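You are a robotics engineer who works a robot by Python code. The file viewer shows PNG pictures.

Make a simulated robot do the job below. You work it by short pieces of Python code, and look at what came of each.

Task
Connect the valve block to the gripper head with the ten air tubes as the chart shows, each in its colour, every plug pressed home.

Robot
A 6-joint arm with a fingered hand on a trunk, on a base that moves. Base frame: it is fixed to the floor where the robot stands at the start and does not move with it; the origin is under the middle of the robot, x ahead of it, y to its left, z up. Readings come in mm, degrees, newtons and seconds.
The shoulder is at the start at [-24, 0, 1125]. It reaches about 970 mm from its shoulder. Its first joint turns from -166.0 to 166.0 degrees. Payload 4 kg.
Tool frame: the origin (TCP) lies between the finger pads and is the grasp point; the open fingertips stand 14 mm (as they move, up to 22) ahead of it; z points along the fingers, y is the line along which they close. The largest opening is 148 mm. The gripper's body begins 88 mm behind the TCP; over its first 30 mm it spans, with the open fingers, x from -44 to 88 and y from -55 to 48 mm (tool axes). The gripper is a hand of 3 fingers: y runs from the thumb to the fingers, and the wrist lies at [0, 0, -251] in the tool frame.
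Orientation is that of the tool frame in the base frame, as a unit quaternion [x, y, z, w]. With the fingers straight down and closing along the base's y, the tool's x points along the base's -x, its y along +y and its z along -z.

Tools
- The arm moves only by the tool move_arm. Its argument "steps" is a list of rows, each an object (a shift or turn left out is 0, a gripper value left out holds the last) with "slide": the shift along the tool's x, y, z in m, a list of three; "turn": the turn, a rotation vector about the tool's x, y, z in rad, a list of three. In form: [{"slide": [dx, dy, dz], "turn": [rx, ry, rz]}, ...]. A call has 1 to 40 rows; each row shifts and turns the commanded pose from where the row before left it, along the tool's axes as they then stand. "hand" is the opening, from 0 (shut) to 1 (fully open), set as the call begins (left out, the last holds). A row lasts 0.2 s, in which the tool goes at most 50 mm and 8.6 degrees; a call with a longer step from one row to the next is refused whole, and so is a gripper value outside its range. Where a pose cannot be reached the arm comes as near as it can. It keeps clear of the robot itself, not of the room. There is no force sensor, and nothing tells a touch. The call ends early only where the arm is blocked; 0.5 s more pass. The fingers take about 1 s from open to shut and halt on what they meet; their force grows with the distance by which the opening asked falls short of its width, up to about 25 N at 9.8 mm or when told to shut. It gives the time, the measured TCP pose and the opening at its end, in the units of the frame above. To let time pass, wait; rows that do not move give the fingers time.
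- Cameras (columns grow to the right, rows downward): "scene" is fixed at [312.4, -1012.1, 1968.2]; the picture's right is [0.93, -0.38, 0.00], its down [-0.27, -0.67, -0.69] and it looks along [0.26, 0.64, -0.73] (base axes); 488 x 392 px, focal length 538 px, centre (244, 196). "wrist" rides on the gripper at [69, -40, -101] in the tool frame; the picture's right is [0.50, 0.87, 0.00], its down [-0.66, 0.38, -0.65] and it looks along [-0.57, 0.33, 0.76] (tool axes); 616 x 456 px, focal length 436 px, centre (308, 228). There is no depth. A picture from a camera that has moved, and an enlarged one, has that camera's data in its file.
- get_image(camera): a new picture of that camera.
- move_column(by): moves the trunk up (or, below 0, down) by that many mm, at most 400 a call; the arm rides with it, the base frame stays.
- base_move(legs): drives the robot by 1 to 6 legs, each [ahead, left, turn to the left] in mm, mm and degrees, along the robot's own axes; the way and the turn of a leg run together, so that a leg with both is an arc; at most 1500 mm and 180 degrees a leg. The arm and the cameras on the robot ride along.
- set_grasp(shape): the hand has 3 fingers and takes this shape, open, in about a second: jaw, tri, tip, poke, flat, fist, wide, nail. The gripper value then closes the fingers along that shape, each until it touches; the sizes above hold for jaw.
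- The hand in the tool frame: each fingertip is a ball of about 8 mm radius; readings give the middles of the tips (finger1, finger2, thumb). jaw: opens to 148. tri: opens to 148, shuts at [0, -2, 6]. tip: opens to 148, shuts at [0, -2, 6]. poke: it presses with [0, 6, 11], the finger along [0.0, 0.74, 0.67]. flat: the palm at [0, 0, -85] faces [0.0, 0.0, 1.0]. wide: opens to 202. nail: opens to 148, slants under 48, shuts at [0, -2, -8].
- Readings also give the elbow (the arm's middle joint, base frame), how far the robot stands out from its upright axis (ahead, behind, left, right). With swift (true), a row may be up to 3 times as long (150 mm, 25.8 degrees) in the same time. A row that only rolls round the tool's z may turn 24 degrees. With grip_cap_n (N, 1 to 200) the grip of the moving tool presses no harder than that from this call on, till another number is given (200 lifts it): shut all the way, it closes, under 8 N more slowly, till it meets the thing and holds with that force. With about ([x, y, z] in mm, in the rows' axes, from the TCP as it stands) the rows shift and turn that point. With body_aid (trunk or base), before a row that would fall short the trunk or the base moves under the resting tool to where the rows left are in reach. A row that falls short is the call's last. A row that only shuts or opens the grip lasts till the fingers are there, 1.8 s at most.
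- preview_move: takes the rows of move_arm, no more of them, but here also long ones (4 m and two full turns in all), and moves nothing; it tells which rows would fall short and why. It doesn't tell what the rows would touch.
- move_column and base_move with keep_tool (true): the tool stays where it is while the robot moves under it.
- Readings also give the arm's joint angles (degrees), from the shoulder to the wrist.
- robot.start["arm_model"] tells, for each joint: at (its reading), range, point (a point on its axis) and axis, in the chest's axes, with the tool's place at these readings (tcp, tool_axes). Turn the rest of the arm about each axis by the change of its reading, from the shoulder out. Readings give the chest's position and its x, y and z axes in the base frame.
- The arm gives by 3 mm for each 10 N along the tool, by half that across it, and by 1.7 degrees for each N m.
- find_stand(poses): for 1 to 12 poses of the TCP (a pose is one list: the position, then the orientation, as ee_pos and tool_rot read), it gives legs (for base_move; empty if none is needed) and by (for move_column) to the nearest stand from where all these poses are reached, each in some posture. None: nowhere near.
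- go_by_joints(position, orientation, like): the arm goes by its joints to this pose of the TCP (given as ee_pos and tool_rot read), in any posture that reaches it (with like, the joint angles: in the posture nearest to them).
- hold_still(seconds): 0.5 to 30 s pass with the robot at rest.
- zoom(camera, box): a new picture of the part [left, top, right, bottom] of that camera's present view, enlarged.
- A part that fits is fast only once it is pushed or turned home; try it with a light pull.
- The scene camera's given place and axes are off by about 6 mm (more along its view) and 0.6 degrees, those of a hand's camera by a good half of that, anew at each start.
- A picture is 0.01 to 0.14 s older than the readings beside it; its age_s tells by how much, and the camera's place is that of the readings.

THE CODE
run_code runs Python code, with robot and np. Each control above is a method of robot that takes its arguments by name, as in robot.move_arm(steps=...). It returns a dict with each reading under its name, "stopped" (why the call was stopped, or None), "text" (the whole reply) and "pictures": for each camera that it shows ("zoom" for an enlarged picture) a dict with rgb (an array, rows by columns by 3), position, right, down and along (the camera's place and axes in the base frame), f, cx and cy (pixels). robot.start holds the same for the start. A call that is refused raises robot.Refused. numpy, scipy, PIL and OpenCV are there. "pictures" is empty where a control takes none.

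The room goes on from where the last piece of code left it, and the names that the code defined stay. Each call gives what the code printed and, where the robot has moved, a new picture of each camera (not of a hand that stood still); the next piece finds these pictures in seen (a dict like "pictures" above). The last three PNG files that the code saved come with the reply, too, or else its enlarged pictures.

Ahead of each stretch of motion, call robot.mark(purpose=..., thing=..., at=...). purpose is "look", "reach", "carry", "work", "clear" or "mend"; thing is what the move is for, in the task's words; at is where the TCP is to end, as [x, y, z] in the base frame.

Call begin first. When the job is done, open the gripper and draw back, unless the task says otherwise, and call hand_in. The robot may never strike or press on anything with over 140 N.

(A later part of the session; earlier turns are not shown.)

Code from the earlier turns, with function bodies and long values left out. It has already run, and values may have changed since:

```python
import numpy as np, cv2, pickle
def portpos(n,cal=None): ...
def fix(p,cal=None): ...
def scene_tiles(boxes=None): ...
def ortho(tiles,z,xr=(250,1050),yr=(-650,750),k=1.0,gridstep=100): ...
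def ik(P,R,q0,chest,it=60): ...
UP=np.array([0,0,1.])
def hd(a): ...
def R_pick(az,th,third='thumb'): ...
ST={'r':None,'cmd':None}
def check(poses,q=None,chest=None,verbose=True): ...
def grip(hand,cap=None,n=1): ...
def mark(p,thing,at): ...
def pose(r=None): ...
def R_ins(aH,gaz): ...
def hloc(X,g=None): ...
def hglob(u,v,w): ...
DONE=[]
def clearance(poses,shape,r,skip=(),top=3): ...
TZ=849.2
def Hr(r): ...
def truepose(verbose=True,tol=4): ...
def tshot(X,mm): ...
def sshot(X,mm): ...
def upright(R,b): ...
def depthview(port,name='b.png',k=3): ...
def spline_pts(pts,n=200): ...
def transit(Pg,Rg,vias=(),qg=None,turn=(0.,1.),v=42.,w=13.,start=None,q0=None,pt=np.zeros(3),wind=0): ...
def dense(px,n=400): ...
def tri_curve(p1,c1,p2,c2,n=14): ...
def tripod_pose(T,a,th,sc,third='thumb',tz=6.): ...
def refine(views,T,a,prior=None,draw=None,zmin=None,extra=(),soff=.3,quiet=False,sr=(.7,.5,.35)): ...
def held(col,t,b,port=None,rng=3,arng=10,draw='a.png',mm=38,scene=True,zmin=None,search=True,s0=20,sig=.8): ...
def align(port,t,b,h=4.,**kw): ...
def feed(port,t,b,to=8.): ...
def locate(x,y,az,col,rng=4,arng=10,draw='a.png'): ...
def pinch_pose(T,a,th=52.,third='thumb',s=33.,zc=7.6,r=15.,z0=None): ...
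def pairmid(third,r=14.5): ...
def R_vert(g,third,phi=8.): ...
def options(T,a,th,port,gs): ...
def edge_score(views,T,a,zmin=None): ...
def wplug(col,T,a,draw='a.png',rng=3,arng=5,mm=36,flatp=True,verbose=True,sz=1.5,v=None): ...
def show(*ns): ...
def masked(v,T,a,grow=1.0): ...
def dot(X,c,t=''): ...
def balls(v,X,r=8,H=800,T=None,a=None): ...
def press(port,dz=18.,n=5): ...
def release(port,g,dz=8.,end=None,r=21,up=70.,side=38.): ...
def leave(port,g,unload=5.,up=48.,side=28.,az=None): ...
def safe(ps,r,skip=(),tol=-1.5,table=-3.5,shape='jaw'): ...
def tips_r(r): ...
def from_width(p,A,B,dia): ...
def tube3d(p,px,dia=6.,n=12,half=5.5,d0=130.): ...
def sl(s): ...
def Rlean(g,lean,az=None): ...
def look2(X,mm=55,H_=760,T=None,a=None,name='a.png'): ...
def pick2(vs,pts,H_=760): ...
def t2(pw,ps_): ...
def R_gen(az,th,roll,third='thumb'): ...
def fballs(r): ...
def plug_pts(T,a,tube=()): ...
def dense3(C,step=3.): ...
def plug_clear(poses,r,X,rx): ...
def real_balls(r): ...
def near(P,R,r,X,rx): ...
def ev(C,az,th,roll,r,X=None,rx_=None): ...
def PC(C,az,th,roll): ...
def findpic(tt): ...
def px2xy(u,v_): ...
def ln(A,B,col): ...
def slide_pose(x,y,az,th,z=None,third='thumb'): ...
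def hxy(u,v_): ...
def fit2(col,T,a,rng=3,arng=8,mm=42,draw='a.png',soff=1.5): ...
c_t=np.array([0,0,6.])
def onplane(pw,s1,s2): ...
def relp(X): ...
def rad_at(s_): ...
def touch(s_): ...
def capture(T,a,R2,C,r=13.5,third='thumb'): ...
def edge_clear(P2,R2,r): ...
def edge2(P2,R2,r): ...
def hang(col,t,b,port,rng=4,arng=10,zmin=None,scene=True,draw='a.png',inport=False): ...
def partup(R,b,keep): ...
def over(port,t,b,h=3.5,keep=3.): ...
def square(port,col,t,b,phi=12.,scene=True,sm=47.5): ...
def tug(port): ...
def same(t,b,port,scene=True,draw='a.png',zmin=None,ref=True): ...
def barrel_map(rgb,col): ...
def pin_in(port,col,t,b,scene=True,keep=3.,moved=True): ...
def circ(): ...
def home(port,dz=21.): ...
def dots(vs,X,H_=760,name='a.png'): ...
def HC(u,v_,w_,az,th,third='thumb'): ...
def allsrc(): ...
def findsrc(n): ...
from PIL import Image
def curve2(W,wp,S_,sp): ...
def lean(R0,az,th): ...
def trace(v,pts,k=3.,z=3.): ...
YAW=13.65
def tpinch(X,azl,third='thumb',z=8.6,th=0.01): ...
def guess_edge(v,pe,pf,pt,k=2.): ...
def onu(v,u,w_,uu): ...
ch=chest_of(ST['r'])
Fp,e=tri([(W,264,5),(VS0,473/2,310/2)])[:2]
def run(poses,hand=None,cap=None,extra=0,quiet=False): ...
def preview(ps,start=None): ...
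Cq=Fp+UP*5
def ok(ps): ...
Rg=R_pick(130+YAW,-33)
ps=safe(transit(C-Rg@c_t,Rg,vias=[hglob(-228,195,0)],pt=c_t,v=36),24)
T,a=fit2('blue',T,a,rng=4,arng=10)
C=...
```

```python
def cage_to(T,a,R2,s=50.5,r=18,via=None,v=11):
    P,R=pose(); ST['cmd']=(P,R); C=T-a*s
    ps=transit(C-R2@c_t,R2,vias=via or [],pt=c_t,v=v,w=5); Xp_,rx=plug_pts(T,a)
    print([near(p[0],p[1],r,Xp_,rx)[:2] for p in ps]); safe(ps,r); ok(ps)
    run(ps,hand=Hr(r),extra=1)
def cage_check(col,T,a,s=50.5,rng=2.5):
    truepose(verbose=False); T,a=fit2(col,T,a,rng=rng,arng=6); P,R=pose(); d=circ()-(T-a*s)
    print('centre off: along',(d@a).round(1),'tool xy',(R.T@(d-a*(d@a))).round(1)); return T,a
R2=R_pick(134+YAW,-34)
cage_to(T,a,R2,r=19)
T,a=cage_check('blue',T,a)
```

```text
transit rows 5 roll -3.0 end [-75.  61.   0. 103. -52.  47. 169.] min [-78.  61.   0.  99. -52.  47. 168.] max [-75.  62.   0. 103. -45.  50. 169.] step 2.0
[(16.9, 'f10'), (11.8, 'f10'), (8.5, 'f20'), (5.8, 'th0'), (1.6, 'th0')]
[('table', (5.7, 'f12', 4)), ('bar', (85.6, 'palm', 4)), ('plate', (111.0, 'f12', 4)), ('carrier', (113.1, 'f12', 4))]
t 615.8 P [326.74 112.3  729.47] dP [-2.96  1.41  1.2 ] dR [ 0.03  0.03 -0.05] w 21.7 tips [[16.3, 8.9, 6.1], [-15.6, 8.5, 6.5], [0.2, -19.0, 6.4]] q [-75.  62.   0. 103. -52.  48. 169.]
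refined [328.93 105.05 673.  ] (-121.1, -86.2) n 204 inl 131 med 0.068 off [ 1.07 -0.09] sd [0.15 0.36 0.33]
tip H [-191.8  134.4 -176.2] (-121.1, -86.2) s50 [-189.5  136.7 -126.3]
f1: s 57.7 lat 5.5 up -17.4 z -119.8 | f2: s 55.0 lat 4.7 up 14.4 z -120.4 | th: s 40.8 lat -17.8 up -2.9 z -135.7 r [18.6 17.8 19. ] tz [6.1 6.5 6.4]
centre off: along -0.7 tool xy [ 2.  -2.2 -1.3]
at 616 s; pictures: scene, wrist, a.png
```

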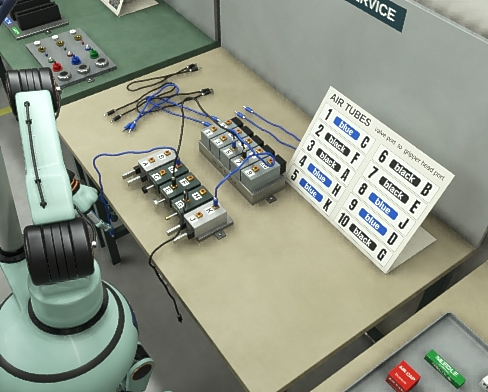

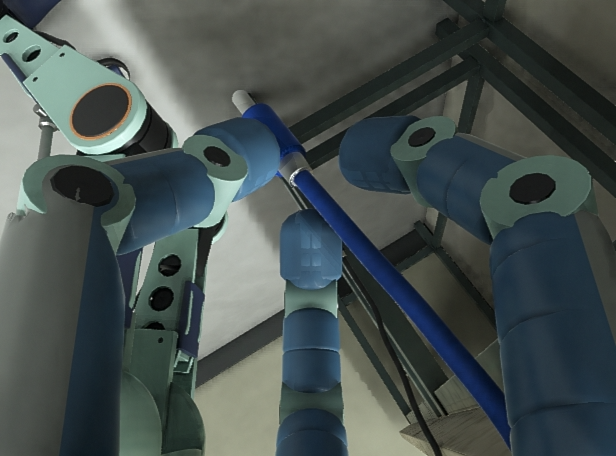

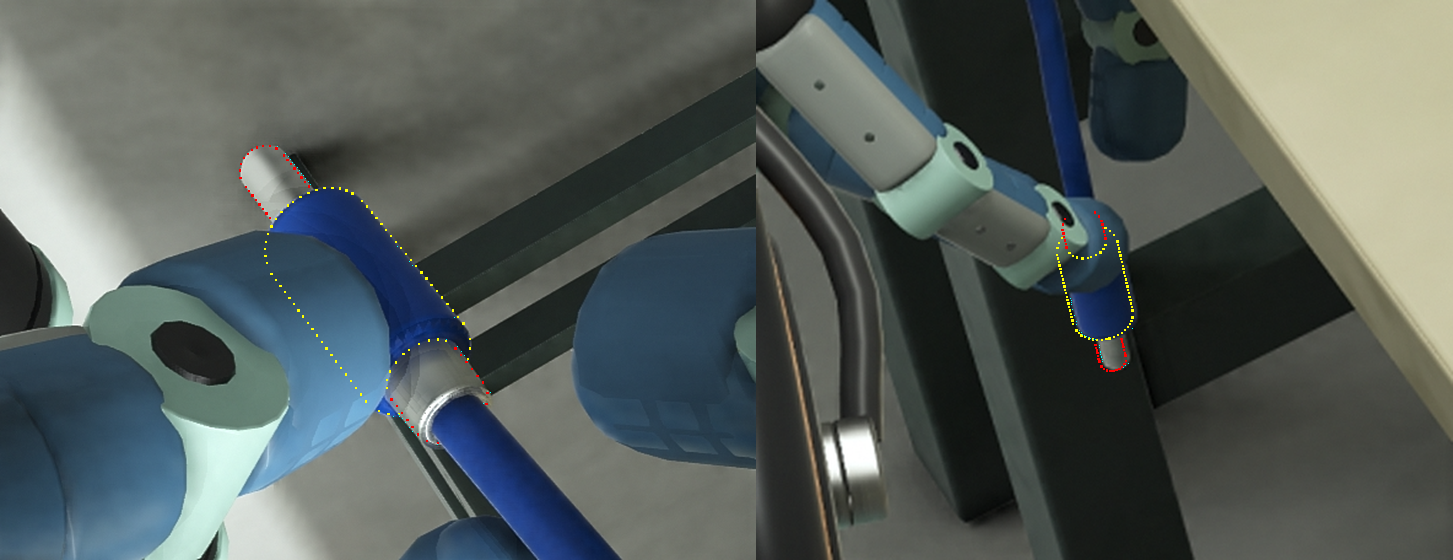

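```python
def cage_close(col,T,a,s=50.5):
    P,R=pose(); ST['cmd']=(P,R); d=(T-a*s)-circ()
    if np.linalg.norm(d)>1.6: run([(P+d,R)],quiet=True)
    grip(0,14)
    truepose(verbose=False); T,a=fit2(col,T,a,rng=3,arng=14)
    P,R=pose(); t=R.T@(T-P); b=R.T@a; print(t,b,np.degrees(np.arccos(b[2]))); return t,b
t,b=cage_close('blue',T,a)
```

```text
t 617.8 P [328.69 108.74 729.96] dP [ 0.87 -0.46  1.02] dR [-0.07  0.05  0.16] w 0.0 tips [[8.2, 4.9, 7.3], [-9.4, 5.1, 8.0], [-0.5, -6.3, 7.9]] q [-75.  61.   0. 104. -52.  47. 169.]
refined [349.27  94.25 673.83] (-34.6, -72.4) n 177 inl 120 med 0.056 off [-0.41  0.83] sd [0.3  0.61 0.6 ]
tip H [-174.6  119.1 -175.4] (-34.6, -72.4) s50 [-184.7  130.3 -127.7]
f1: s 55.6 lat 8.8 up -0.6 z -122.6 | f2: s 54.8 lat -8.8 up 0.4 z -123.0 | th: s 51.8 lat -0.3 up -10.9 z -129.3 r [ 9.6 10.7  6.3] tz [7.3 8.  7.9]
[ -1.2  -10.51  60.6 ] [-0.01 -0.28  0.96] 16.432475504131247
at 618 s; pictures: scene, wrist, a.png
```

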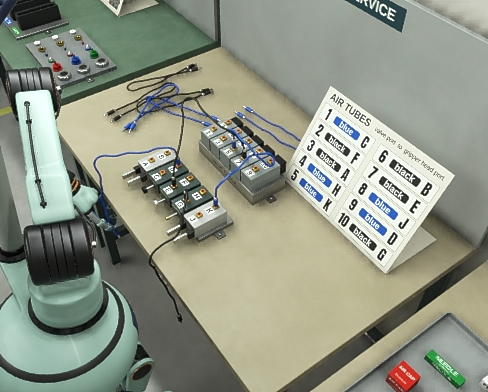

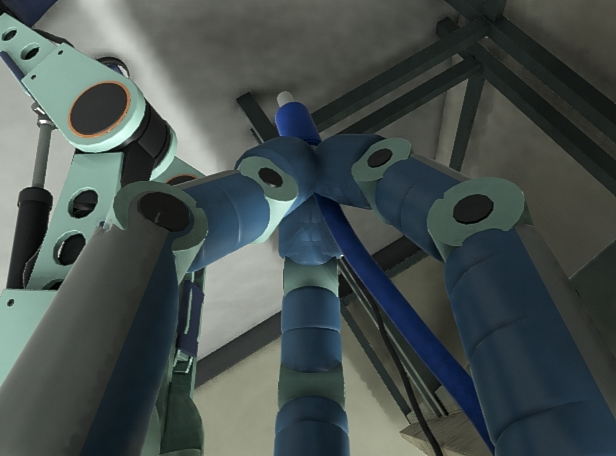

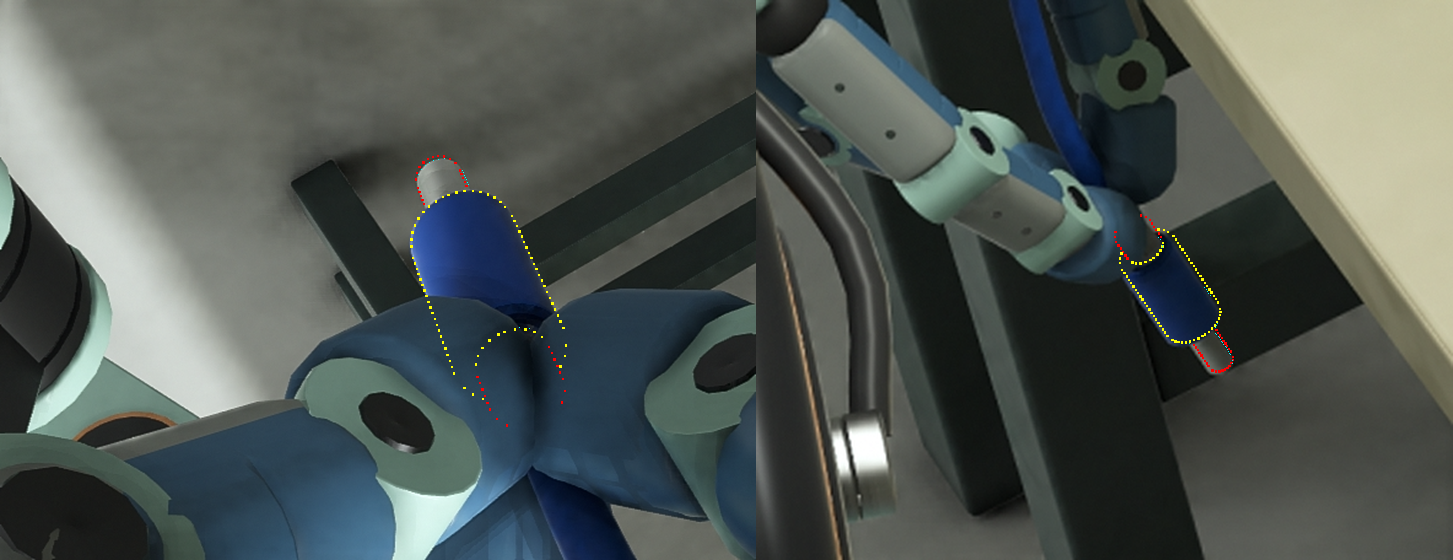

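```python
P,R=pose(); ST['cmd']=(P,R)
R1=R_pick(134+YAW+8,-22); C1=hglob(-222,150,70)
ps=transit(C1-R1@c_t,R1,vias=[hglob(-215,147,-100),hglob(-228,152,-20)],pt=c_t,v=40)
print([hloc(p[0]+p[1]@t).round().tolist() for p in ps]); safe(ps,10); 
R9=R_ins(b,120+YAW); X9=hglob(150,-200,150)
ps2=transit(X9-R9@t,R9,vias=[hglob(-175,95,215),hglob(-70,-40,285),hglob(70,-180,245)],pt=t,v=42,start=ps[-1],q0=ST['qend'])
safe(ps2,10); ok(ps+ps2)
```

```text
transit rows 8 roll -7.0 end [-79.  29.   0. 118. -37.  49. 146.] min [-80.  29.   0. 104. -52.  46. 146.] max [-75.  61.   0. 118. -37.  49. 169.] step 5.0
[[-182.0, 123.0, -169.0], [-199.0, 131.0, -148.0], [-209.0, 136.0, -118.0], [-214.0, 139.0, -86.0], [-216.0, 141.0, -54.0], [-216.0, 142.0, -23.0], [-215.0, 142.0, 5.0], [-214.0, 142.0, 15.0]]
[('table', (8.1, 'f12', 1)), ('bar', (80.8, 'f12', 3)), ('carrier', (117.2, 'f12', 3)), ('plate', (119.5, 'f12', 0))]
transit rows 22 roll -155.0 end [   5.   28.    0.   79.   14.   76. -128.] min [ -79.  -10.    0.   79.  -37.   49. -128.] max [  5.  29.   0. 120.  14.  76. 146.] step 19.0
[('table', (73.6, 'f10', 0)), ('bar', (92.0, 'f10', 0)), ('valve', (123.0, 'f20', 21)), ('fit9', (124.9, 'f20', 21))]
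Traceback (most recent call last):
  File "code373", line 7, in <module>
    safe(ps2,10); ok(ps+ps2)
                  ~~^^^^^^^^
  File "code369", line 3, in ok
    if not s_.startswith('every row'): raise RuntimeError(s_.split('\n')[0])
                                       ^^^^^^^^^^^^^^^^^^^^^^^^^^^^^^^^^^^^^
RuntimeError: would fall short: row 12, 13, 14, 15, 16, 17, 18, 19, 20, 21, 22, 23, 24, 25, 26, 27, 28, 29, 30 (row 12: the arm would meet the robot's body; short by 17.0 mm and 4.0 degrees; another posture of the arm reaches the last pose; with body_aid the robot looks for a place from which the rows are in reach)
at 618 s; pictures: scene, wrist
```

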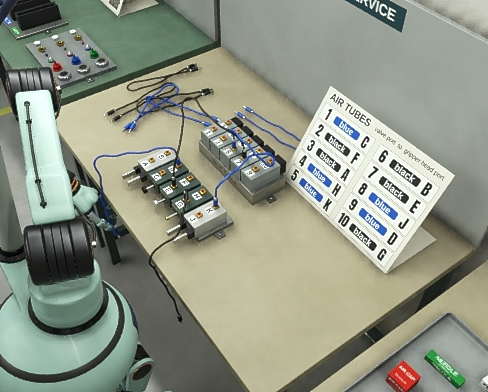

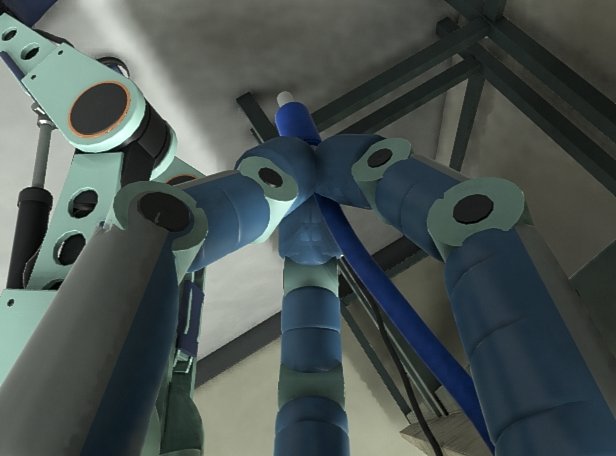

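```python
R1=R_pick(134+YAW+12,-12); C1=hglob(-205,135,85)
ps=transit(C1-R1@c_t,R1,vias=[hglob(-214,146,-100),hglob(-226,148,-20)],pt=c_t,v=40,turn=(.2,1.))
print([hloc(p[0]+p[1]@t).round().tolist() for p in ps]); safe(ps,10); 
ps2=transit(X9-R9@t,R9,vias=[hglob(-160,70,180),hglob(-65,-50,280),hglob(70,-180,245)],pt=t,v=42,start=ps[-1],q0=ST['qend'])
safe(ps2,10); pp=ok(ps[:-1]+ps2)
mark('carry',ST['thing'],portpos('9')+UP*70)
run(pp,extra=1)
truepose(); vs=look2(hglob(172,-120,150),95)
```

```text
transit rows 8 roll -11.0 end [-71.  22.   0. 123. -30.  40. 129.] min [-79.  22.   0. 104. -52.  40. 129.] max [-71.  61.   0. 123. -30.  49. 169.] step 9.0
[[-182.0, 122.0, -168.0], [-199.0, 129.0, -144.0], [-208.0, 133.0, -111.0], [-213.0, 135.0, -77.0], [-212.0, 135.0, -44.0], [-209.0, 134.0, -11.0], [-206.0, 134.0, 19.0], [-205.0, 133.0, 29.0]]
[('table', (6.5, 'f12', 1)), ('bar', (72.7, 'f11', 4)), ('carrier', (108.4, 'f12', 4)), ('knobs', (111.4, 'f10', 6))]
transit rows 21 roll -151.0 end [   5.   28.    0.   79.   14.   76. -128.] min [ -71.   -9.    0.   79.  -30.   40. -128.] max [  5.  28.   0. 124.  14.  76. 129.] step 18.0
[('table', (82.1, 'f10', 0)), ('bar', (83.1, 'f10', 0)), ('knobs', (112.3, 'f10', 0)), ('carrier', (116.1, 'f10', 0))]
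Traceback (most recent call last):
  File "code374", line 5, in <module>
    safe(ps2,10); pp=ok(ps[:-1]+ps2)
                     ~~^^^^^^^^^^^^^
  File "code369", line 3, in ok
    if not s_.startswith('every row'): raise RuntimeError(s_.split('\n')[0])
                                       ^^^^^^^^^^^^^^^^^^^^^^^^^^^^^^^^^^^^^
RuntimeError: would fall short: row 11, 12, 13, 14, 15, 16, 17, 18, 19, 20, 21, 22, 23, 24, 25, 26, 27, 28 (row 11: the arm would meet the robot's body; short by 10.0 mm and 2.0 degrees; another posture of the arm reaches the last pose; with body_aid the robot looks for a place from which the rows are in reach)
at 618 s; pictures: scene, wrist
```

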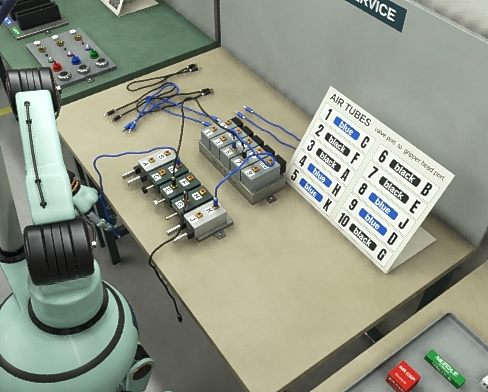

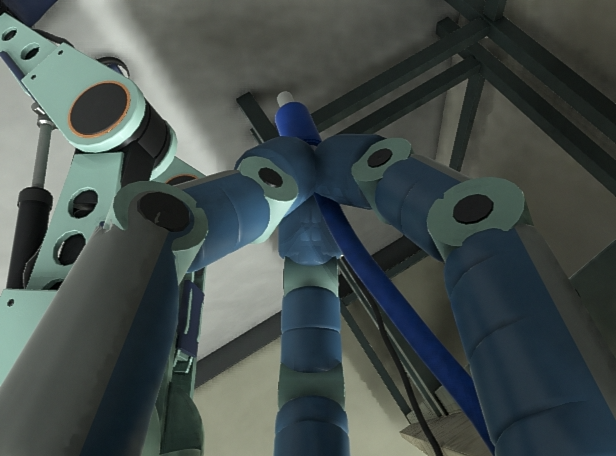

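```python
print(check(ps[:-1]+ps2)[1][6:16,:2].round().tolist())
ps2=transit(X9-R9@t,R9,vias=[hglob(-150,95,95),hglob(-85,0,215),hglob(-10,-110,270),hglob(85,-185,235)],pt=t,v=42,start=ps[-1],q0=np.array([-71,22,0,123,-30,40,129.]))
print(check(ps[:-1]+ps2)[1][6:16,:2].round().tolist())
safe(ps2,10); pp=ok(ps[:-1]+ps2)
mark('carry',ST['thing'],portpos('9')+UP*70)
run(pp,extra=1)
truepose(); vs=look2(hglob(172,-120,150),95)
```

```text
rows 28 ik err 0.03 end [   5.   28.    0.   79.   14.   76. -128.] min [ -79.   -9.    0.   79.  -52.   40. -128.] max [  5.  61.   0. 124.  14.  76. 169.] step 18.0
[[-75.0, 30.0], [-72.0, 24.0], [-71.0, 21.0], [-70.0, 19.0], [-69.0, 15.0], [-66.0, 10.0], [-63.0, 5.0], [-59.0, 0.0], [-55.0, -3.0], [-49.0, -6.0]]
transit rows 20 roll -151.0 end [   5.   28.    0.   79.   14.   76. -128.] min [ -71.   -6.    0.   79.  -30.   40. -128.] max [  5.  28.   0. 124.  14.  76. 129.] step 18.0
rows 27 ik err 0.03 end [   5.   28.    0.   79.   14.   76. -128.] min [ -79.   -6.    0.   79.  -52.   40. -128.] max [  5.  61.   0. 124.  14.  76. 169.] step 18.0
[[-75.0, 30.0], [-72.0, 24.0], [-71.0, 21.0], [-69.0, 19.0], [-66.0, 16.0], [-62.0, 12.0], [-58.0, 7.0], [-53.0, 3.0], [-48.0, -1.0], [-42.0, -4.0]]
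[('bar', (81.1, 'f10', 1)), ('table', (81.1, 'f10', 0)), ('knobs', (101.1, 'f20', 2)), ('carrier', (108.1, 'f10', 2))]
t 624.0 P [ 741.85 -144.39 1057.01] dP [-2.45  0.43 -3.3 ] dR [-0.1   0.03 -0.42] w 0.0 tips [[4.5, 5.3, 6.1], [-6.8, 3.4, 6.8], [0.6, -5.4, 7.1]] q [   5.   28.    0.   80.   14.   75. -128.]
ports ['H', 'F', '4'] shift [-0.52 -0.58  0.21] rot [-0.01  0.02  0.04] res 0.07
at 624 s; pictures: scene, wrist, a.png
```

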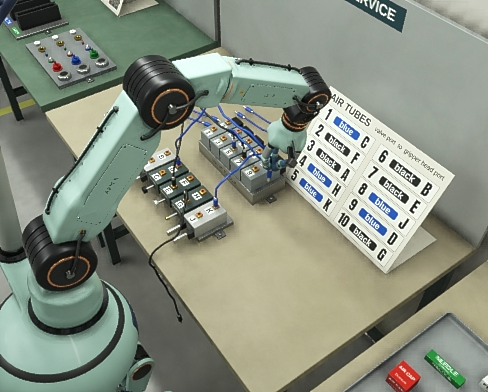

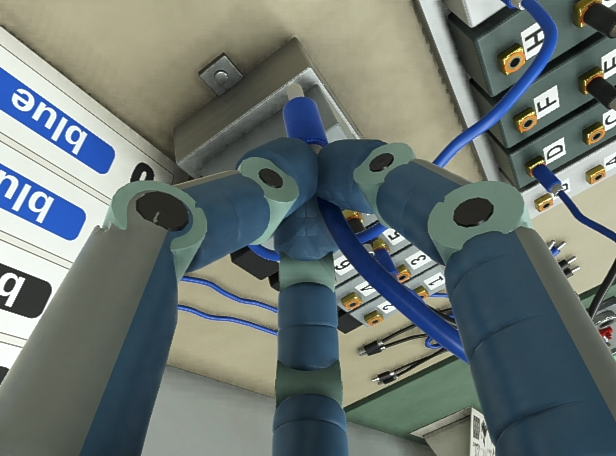

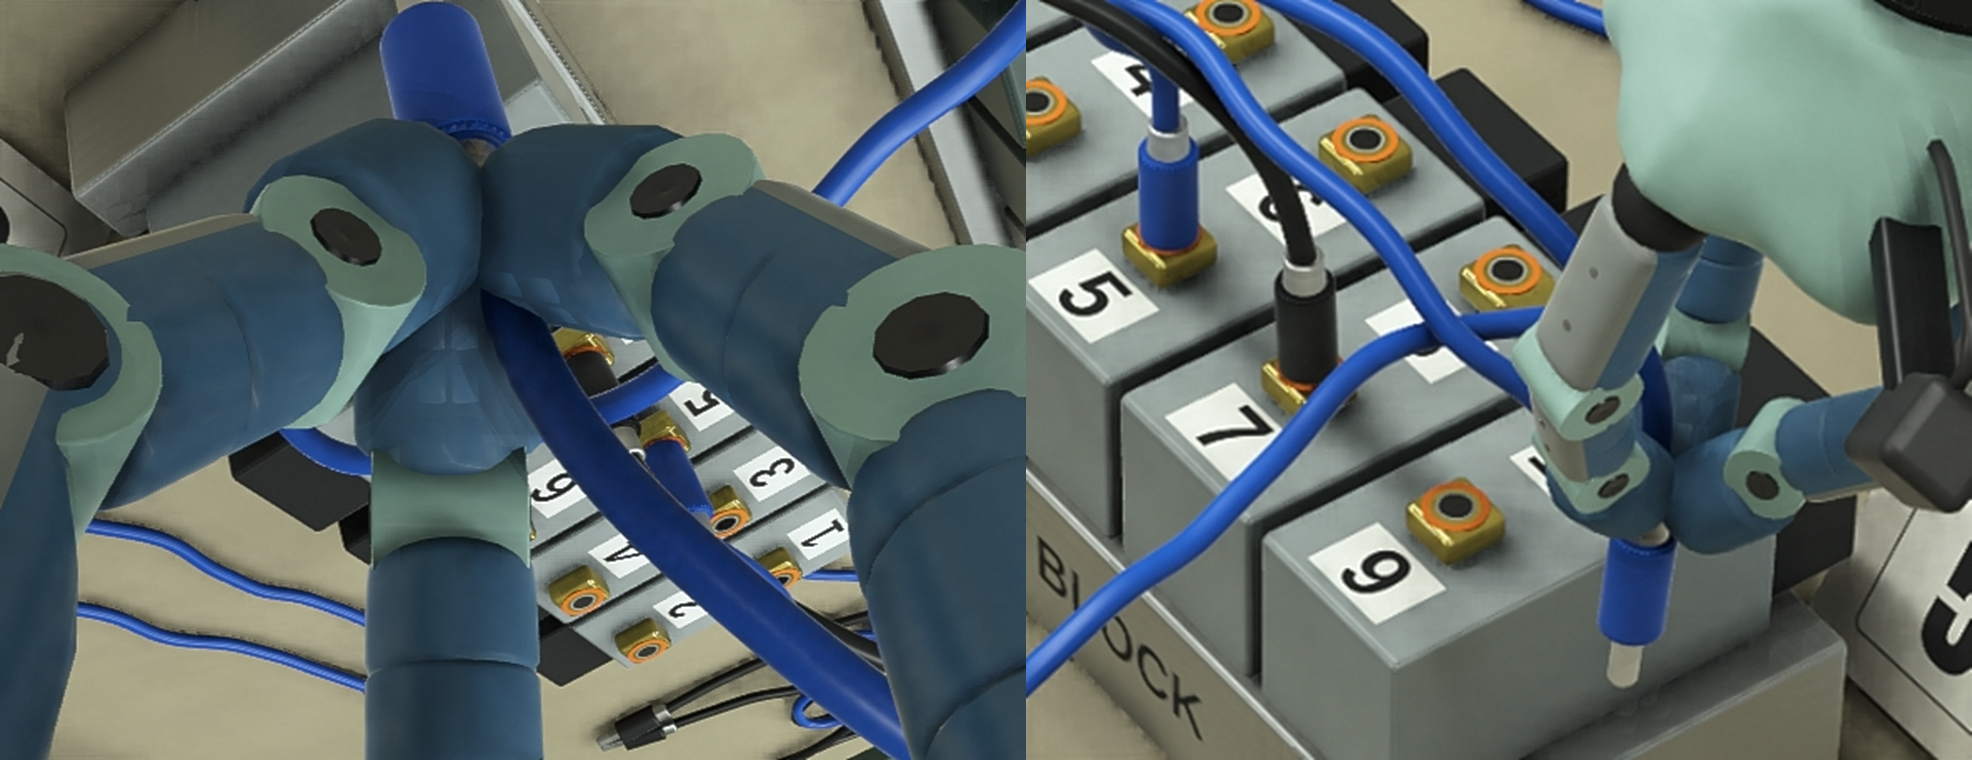

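```python
vold=sshot(hglob(170,-90,120),130)
sp=np.array([(295,520),(370,450),(430,380),(480,340),(540,323),(610,318),(670,315),(710,345),(723,400),(700,440),(665,440),(620,405),(570,355),(525,315),(480,255),(430,212),(385,175),(340,110),(290,80)])/2.
k0=vs[0]['rgb'].shape[0]/760
o=curve2(vs[0],np.array([(290,437),(325,457),(366,466),(600,410),(640,400),(678,381),(822,195),(900,115),(990,50)])*k0,vold,sp)
t,b=hang('blue',t,b,'9',rng=3,arng=10)
```

```text
(np.float64(174.0), np.float64(262.2)) [[279.0, -16.0, 35.0], [221.0, -120.0, 132.0], [467.0, 320.0, -279.0]] 0.0
(np.float64(195.0), np.float64(274.2)) [[233.0, -83.0, 109.0], [217.0, -114.0, 136.0], [448.0, 329.0, -253.0]] 0.0
(np.float64(219.6), np.float64(279.59999999999997)) [[211.0, -107.0, 139.0], [193.0, -146.0, 171.0], [354.0, 191.0, -111.0]] 0.0
(np.float64(360.0), np.float64(246.0)) [[163.0, -101.0, 152.0], [138.0, -224.0, 243.0], [154.0, -144.0, 183.0]] 0.1
(np.float64(384.0), np.float64(240.0)) [[155.0, -106.0, 158.0], [134.0, -229.0, 247.0], [146.0, -158.0, 196.0]] 0.0
(np.float64(406.8), np.float64(228.6)) [[146.0, -111.0, 163.0], [130.0, -233.0, 251.0], [138.0, -173.0, 208.0]] 0.1
(np.float64(493.2), np.float64(117.0)) [[108.0, -115.0, 146.0], [118.0, -243.0, 253.0], [117.0, -229.0, 240.0]] 0.0
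(np.float64(540.0), np.float64(69.0)) [[91.0, -119.0, 144.0]] 0.1
(np.float64(594.0), np.float64(30.0)) [[111.0, -251.0, 259.0]] 2.5
refined [ 732.28 -141.22  997.85] (177.8, -84.8) n 234 inl 157 med 0.074 off [0.13 0.12] sd [0.03 0.3  0.41]
t [ 3.58 -8.34 59.48] b [ 0.05 -0.22  0.97] phi 13.2 tip-port [  -8.42 -100.99   47.41] lean [-5.19  0.2 ]
at 624 s; pictures: a.png
```

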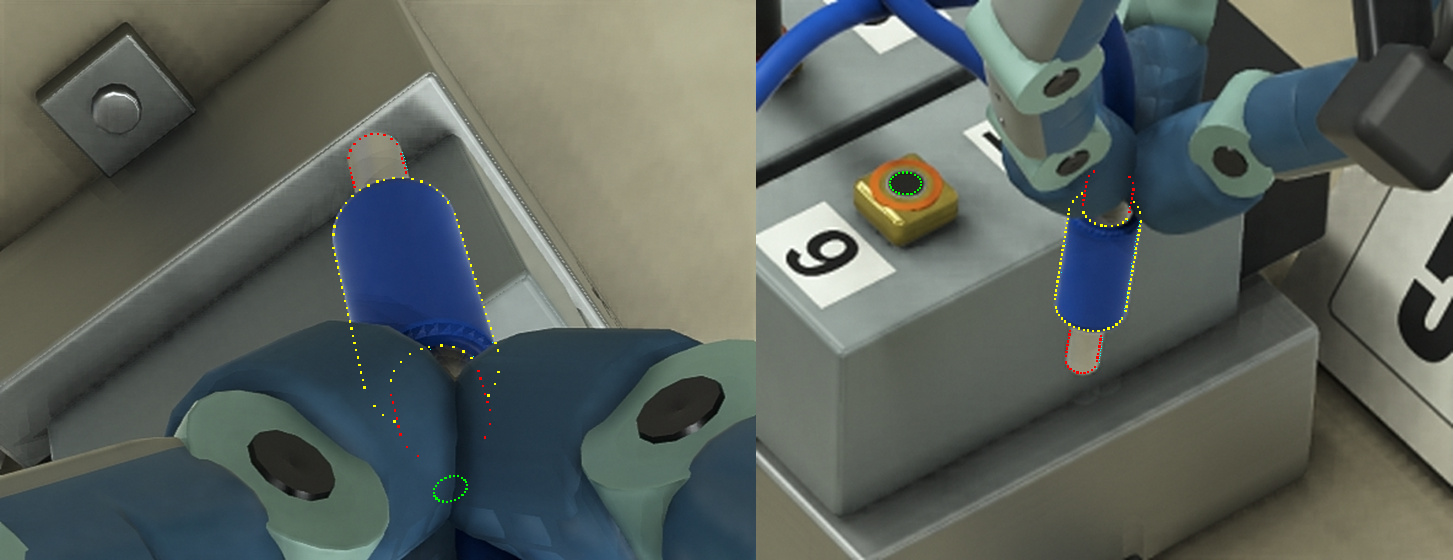

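```python
P,R=pose(); ST['cmd']=(P,R); R9=R_ins(b,120+YAW); q=portpos('9')
ps=transit(q+UP*9-R9@t,R9,vias=[hglob(157,-165,116),hglob(167,-128,111)],pt=t,v=16)
safe(ps,10); ok(ps)
run(ps,extra=1)
t,b=hang('blue',t,b,'9',rng=3,arng=10)
```

```text
transit rows 10 roll -16.0 end [  -6.   33.    0.   76.   12.   69. -132.] min [  -6.   28.    0.   76.   12.   69. -132.] max [   5.   33.    0.   80.   14.   75. -128.] step 2.0
[('plug7', (38.7, 'f20', 9)), ('fit9', (51.0, 'th0', 9)), ('valve', (58.8, 'th0', 9)), ('fit10', (59.0, 'th0', 9))]
t 626.2 P [ 744.18  -43.59 1019.93] dP [-0.97 -0.92  0.53] dR [ 0.33 -0.05  0.34] w 0.0 tips [[4.5, 5.3, 6.1], [-7.3, 2.0, 7.3], [0.6, -5.4, 7.1]] q [  -6.   33.    0.   76.   12.   69. -133.]
refined [738.19 -41.59 959.68] (-144.5, -86.5) n 255 inl 201 med 0.073 off [ 0.36 -0.17] sd [0.05 0.24 0.34]
t [ 6.16 -7.38 60.61] b [ 0.11 -0.2   0.97] phi 13.4 tip-port [-2.52 -1.35  9.25] lean [-2.81 -2.  ]
at 626 s; pictures: scene, wrist, a.png
```

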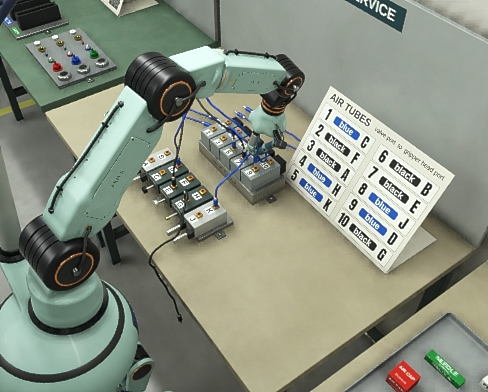

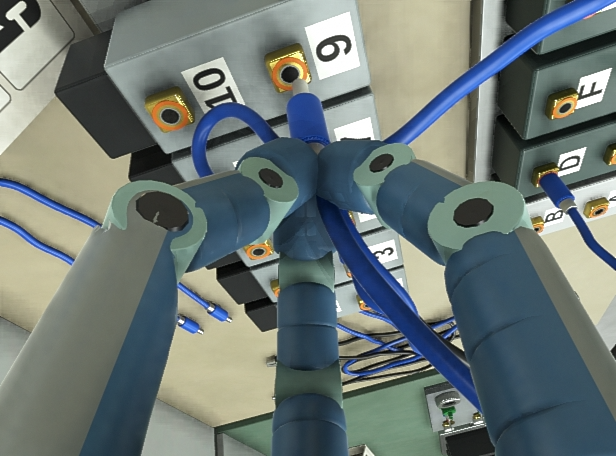

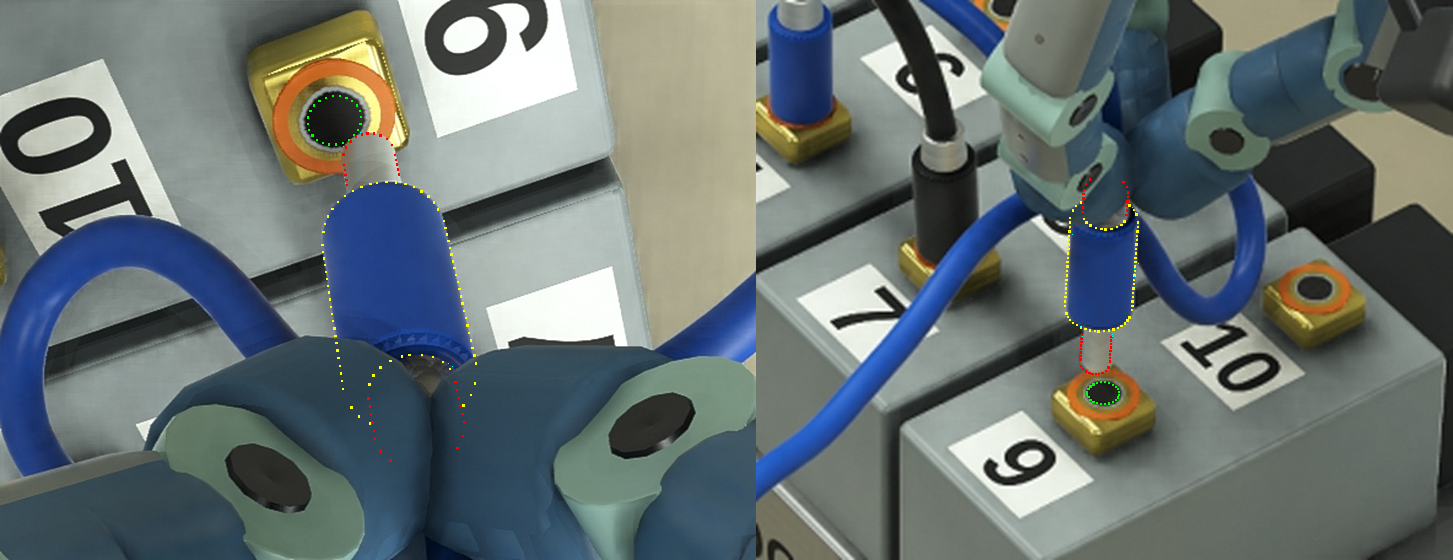

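```python
t,b=pin_in('9','blue',t,b,moved=False); print(circ()-portpos('9'))
```

```text
moved [-1.18  0.   -0.01] phi 12.8 tip-port [ 0.92 -0.26  2.05] lean [-2.13 -1.02]
refined [740.57 -39.7  946.44] (-168.2, -88.7) n 180 inl 118 med 0.086 off [ 0.16 -0.07] sd [0.06 0.31 0.43]
t [ 4.23 -7.8  59.7 ] b [ 0.08 -0.21  0.97] phi 12.9 tip-port [-0.14  0.54 -3.99] lean [-1.29 -0.27]
[ 3.02  0.15 49.62]
at 628 s; pictures: scene, wrist, a.png
```

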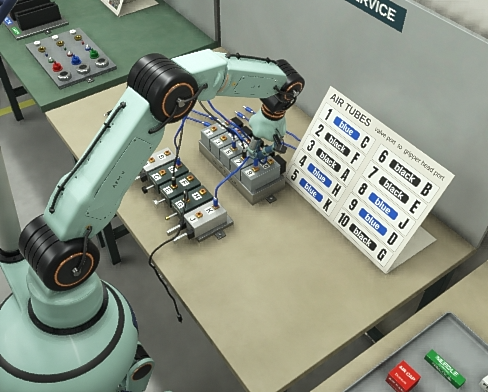

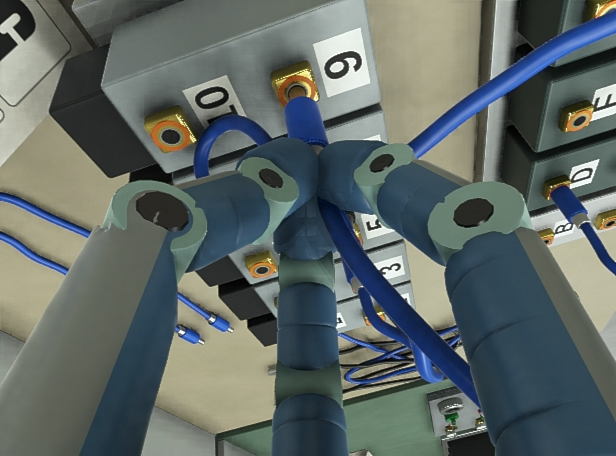

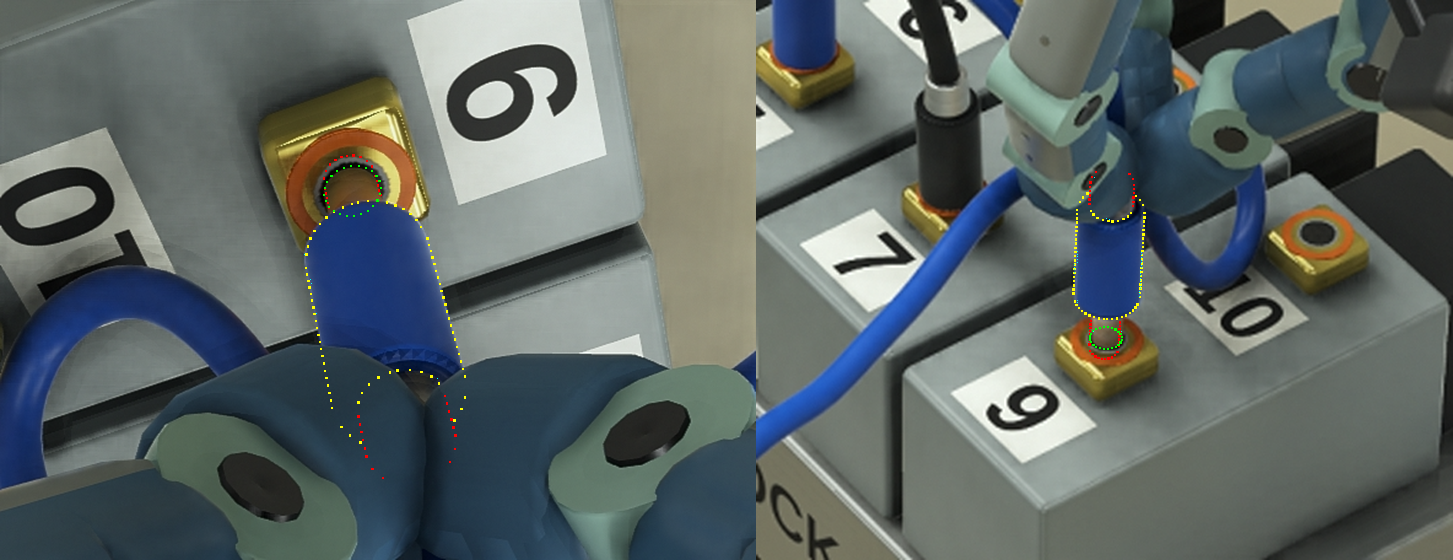

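```python
home('9',dz=25.5); print(circ()-portpos('9'))
```

```text
top [ 3.02  0.15 49.62]
t 629.7 P [745.29 -44.04 992.55] dP [ 1.51 -1.61 11.55] dR [ 0.47 -0.23 -0.08] w 0.0 tips [[6.9, 8.0, 7.1], [-7.3, 4.7, 7.0], [0.6, -4.4, 6.6]] q [  -6.   35.    0.   78.   13.   65. -134.]
[ 0.71 -1.18 36.11]
at 630 s; pictures: scene, wrist, b.png
```

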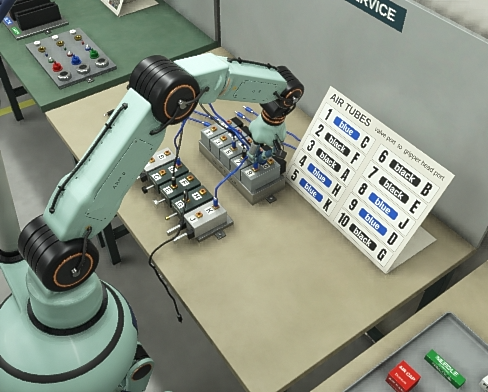

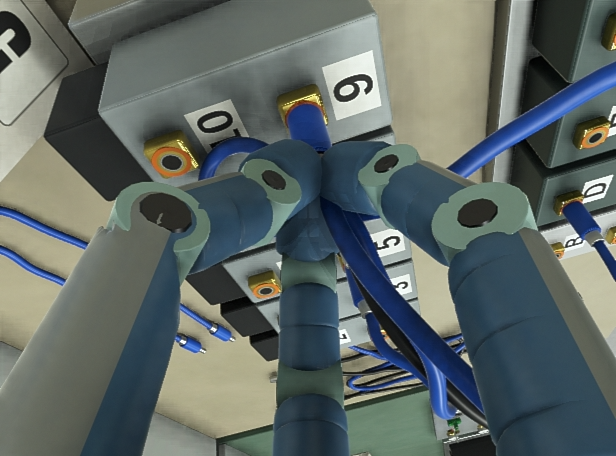

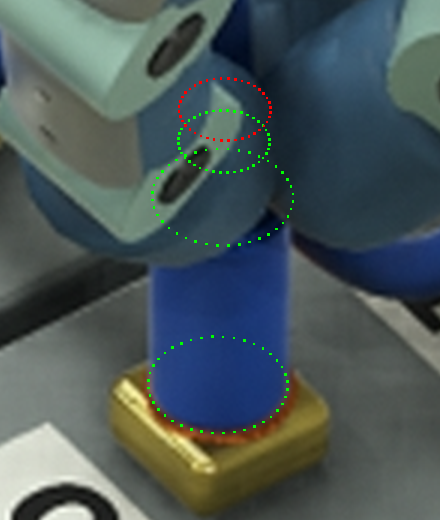

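```python
tug('9')
```

```text
t 631.0 P [745.62 -42.33 996.31] dP [ 1.85  0.1  -0.74] dR [-0.04 -0.13  0.05] w 0.0 tips [[5.6, 6.7, 6.8], [-6.2, 1.3, 7.2], [1.3, -4.9, 7.1]] q [  -6.   35.    0.   78.   12.   66. -134.]
t 632.0 P [744.21 -43.57 992.52] dP [ 0.44 -1.15 10.88] dR [ 0.45 -0.16 -0.1 ] w 0.0 tips [[6.3, 7.7, 7.2], [-7.7, 4.0, 6.9], [-0.5, -3.9, 6.9]] q [  -6.   35.    0.   78.   13.   65. -134.]
at 632 s; pictures: scene, wrist, b.png
```

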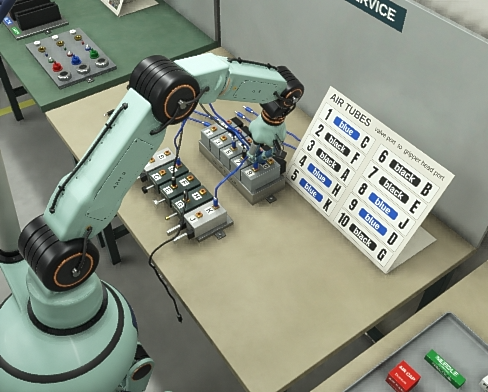

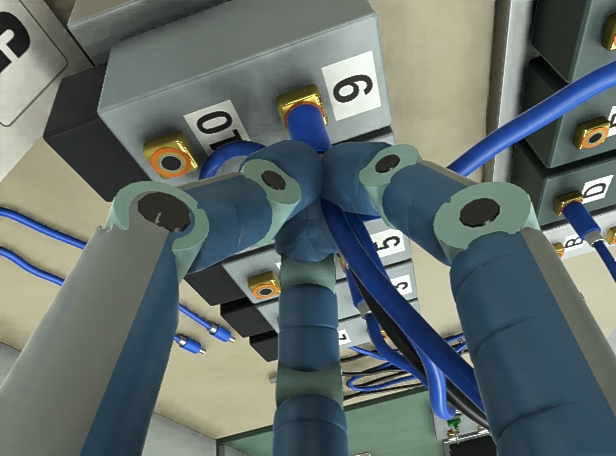

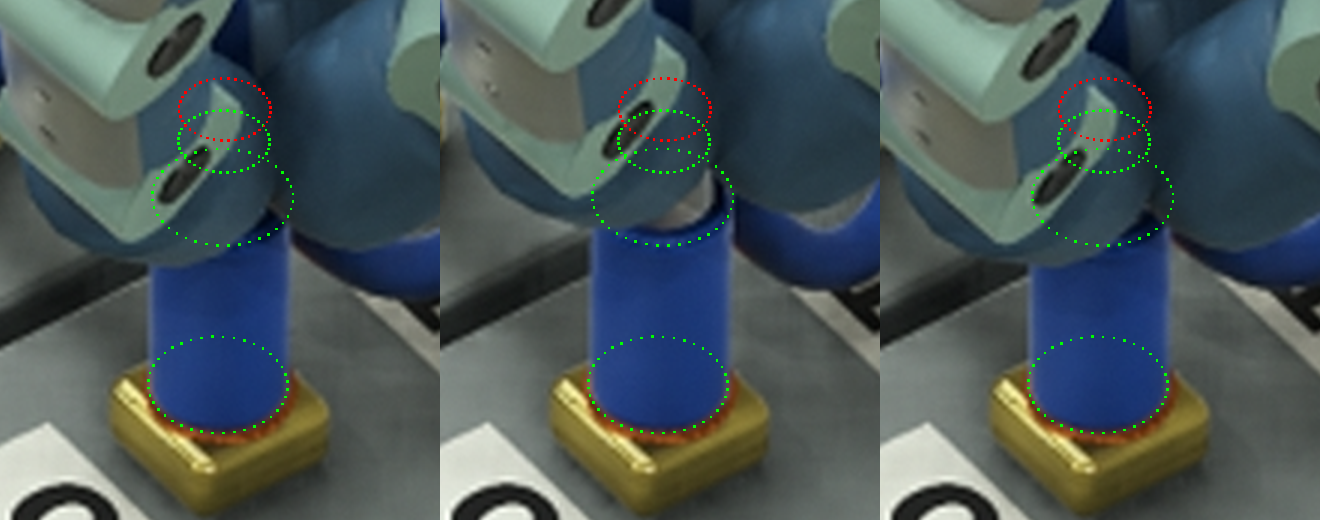

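```python
DONE.append('9')
ps=leave('9',0,unload=5,up=55,side=34,az=-62)
R1=R_pick(250,0.01); C1=hglob(-40,-270,300)
ps2=transit(C1-R1@c_t,R1,vias=[hglob(150,-215,240)],pt=c_t,v=42,start=ps[-1])
safe(ps2,21); pp=ok(ps+ps2)
mark('clear',ST['thing'],pp[-1][0])
run(pp,hand=Hr(21),cap=200,extra=1)
tiles=scene_tiles([[x,y,x+122,y+98] for x in (60,160,230) for y in (35,100)])
ortho(tiles,TZ+3,xr=(330,1000),yr=(100,760),k=2.0).save('a.png')
z=robot.zoom(camera='scene',box=[110,70,310,231])['pictures']['zoom']; Image.fromarray(z['rgb']).resize((1220,980),Image.LANCZOS).save('b.png'); ZZ=fix(z)
```

```text
transit rows 10 roll 78.0 end [  9. -10.   0. 115.   1.  67. -66.] min [  -6.  -10.    0.   74.    1.   65. -134.] max [  9.  35.   0. 115.  13.  73. -66.] step 9.0
[('plug9', (51.6, 'f20', 0)), ('plug7', (80.5, 'f20', 0)), ('fit9', (85.4, 'f20', 0)), ('fit10', (89.6, 'f20', 0))]
t 635.5 P [ 572.23 -252.28 1152.68] dP [ 0.31 -0.22 -2.52] dR [-0.08 -0.22 -0.23] w 25.5 tips [[19.6, 10.6, 5.7], [-17.9, 9.4, 5.8], [-0.1, -21.4, 5.7]] q [  9. -10.   0. 116.   1.  67. -66.]
at 635 s; pictures: scene, wrist, a.png, b.png
```

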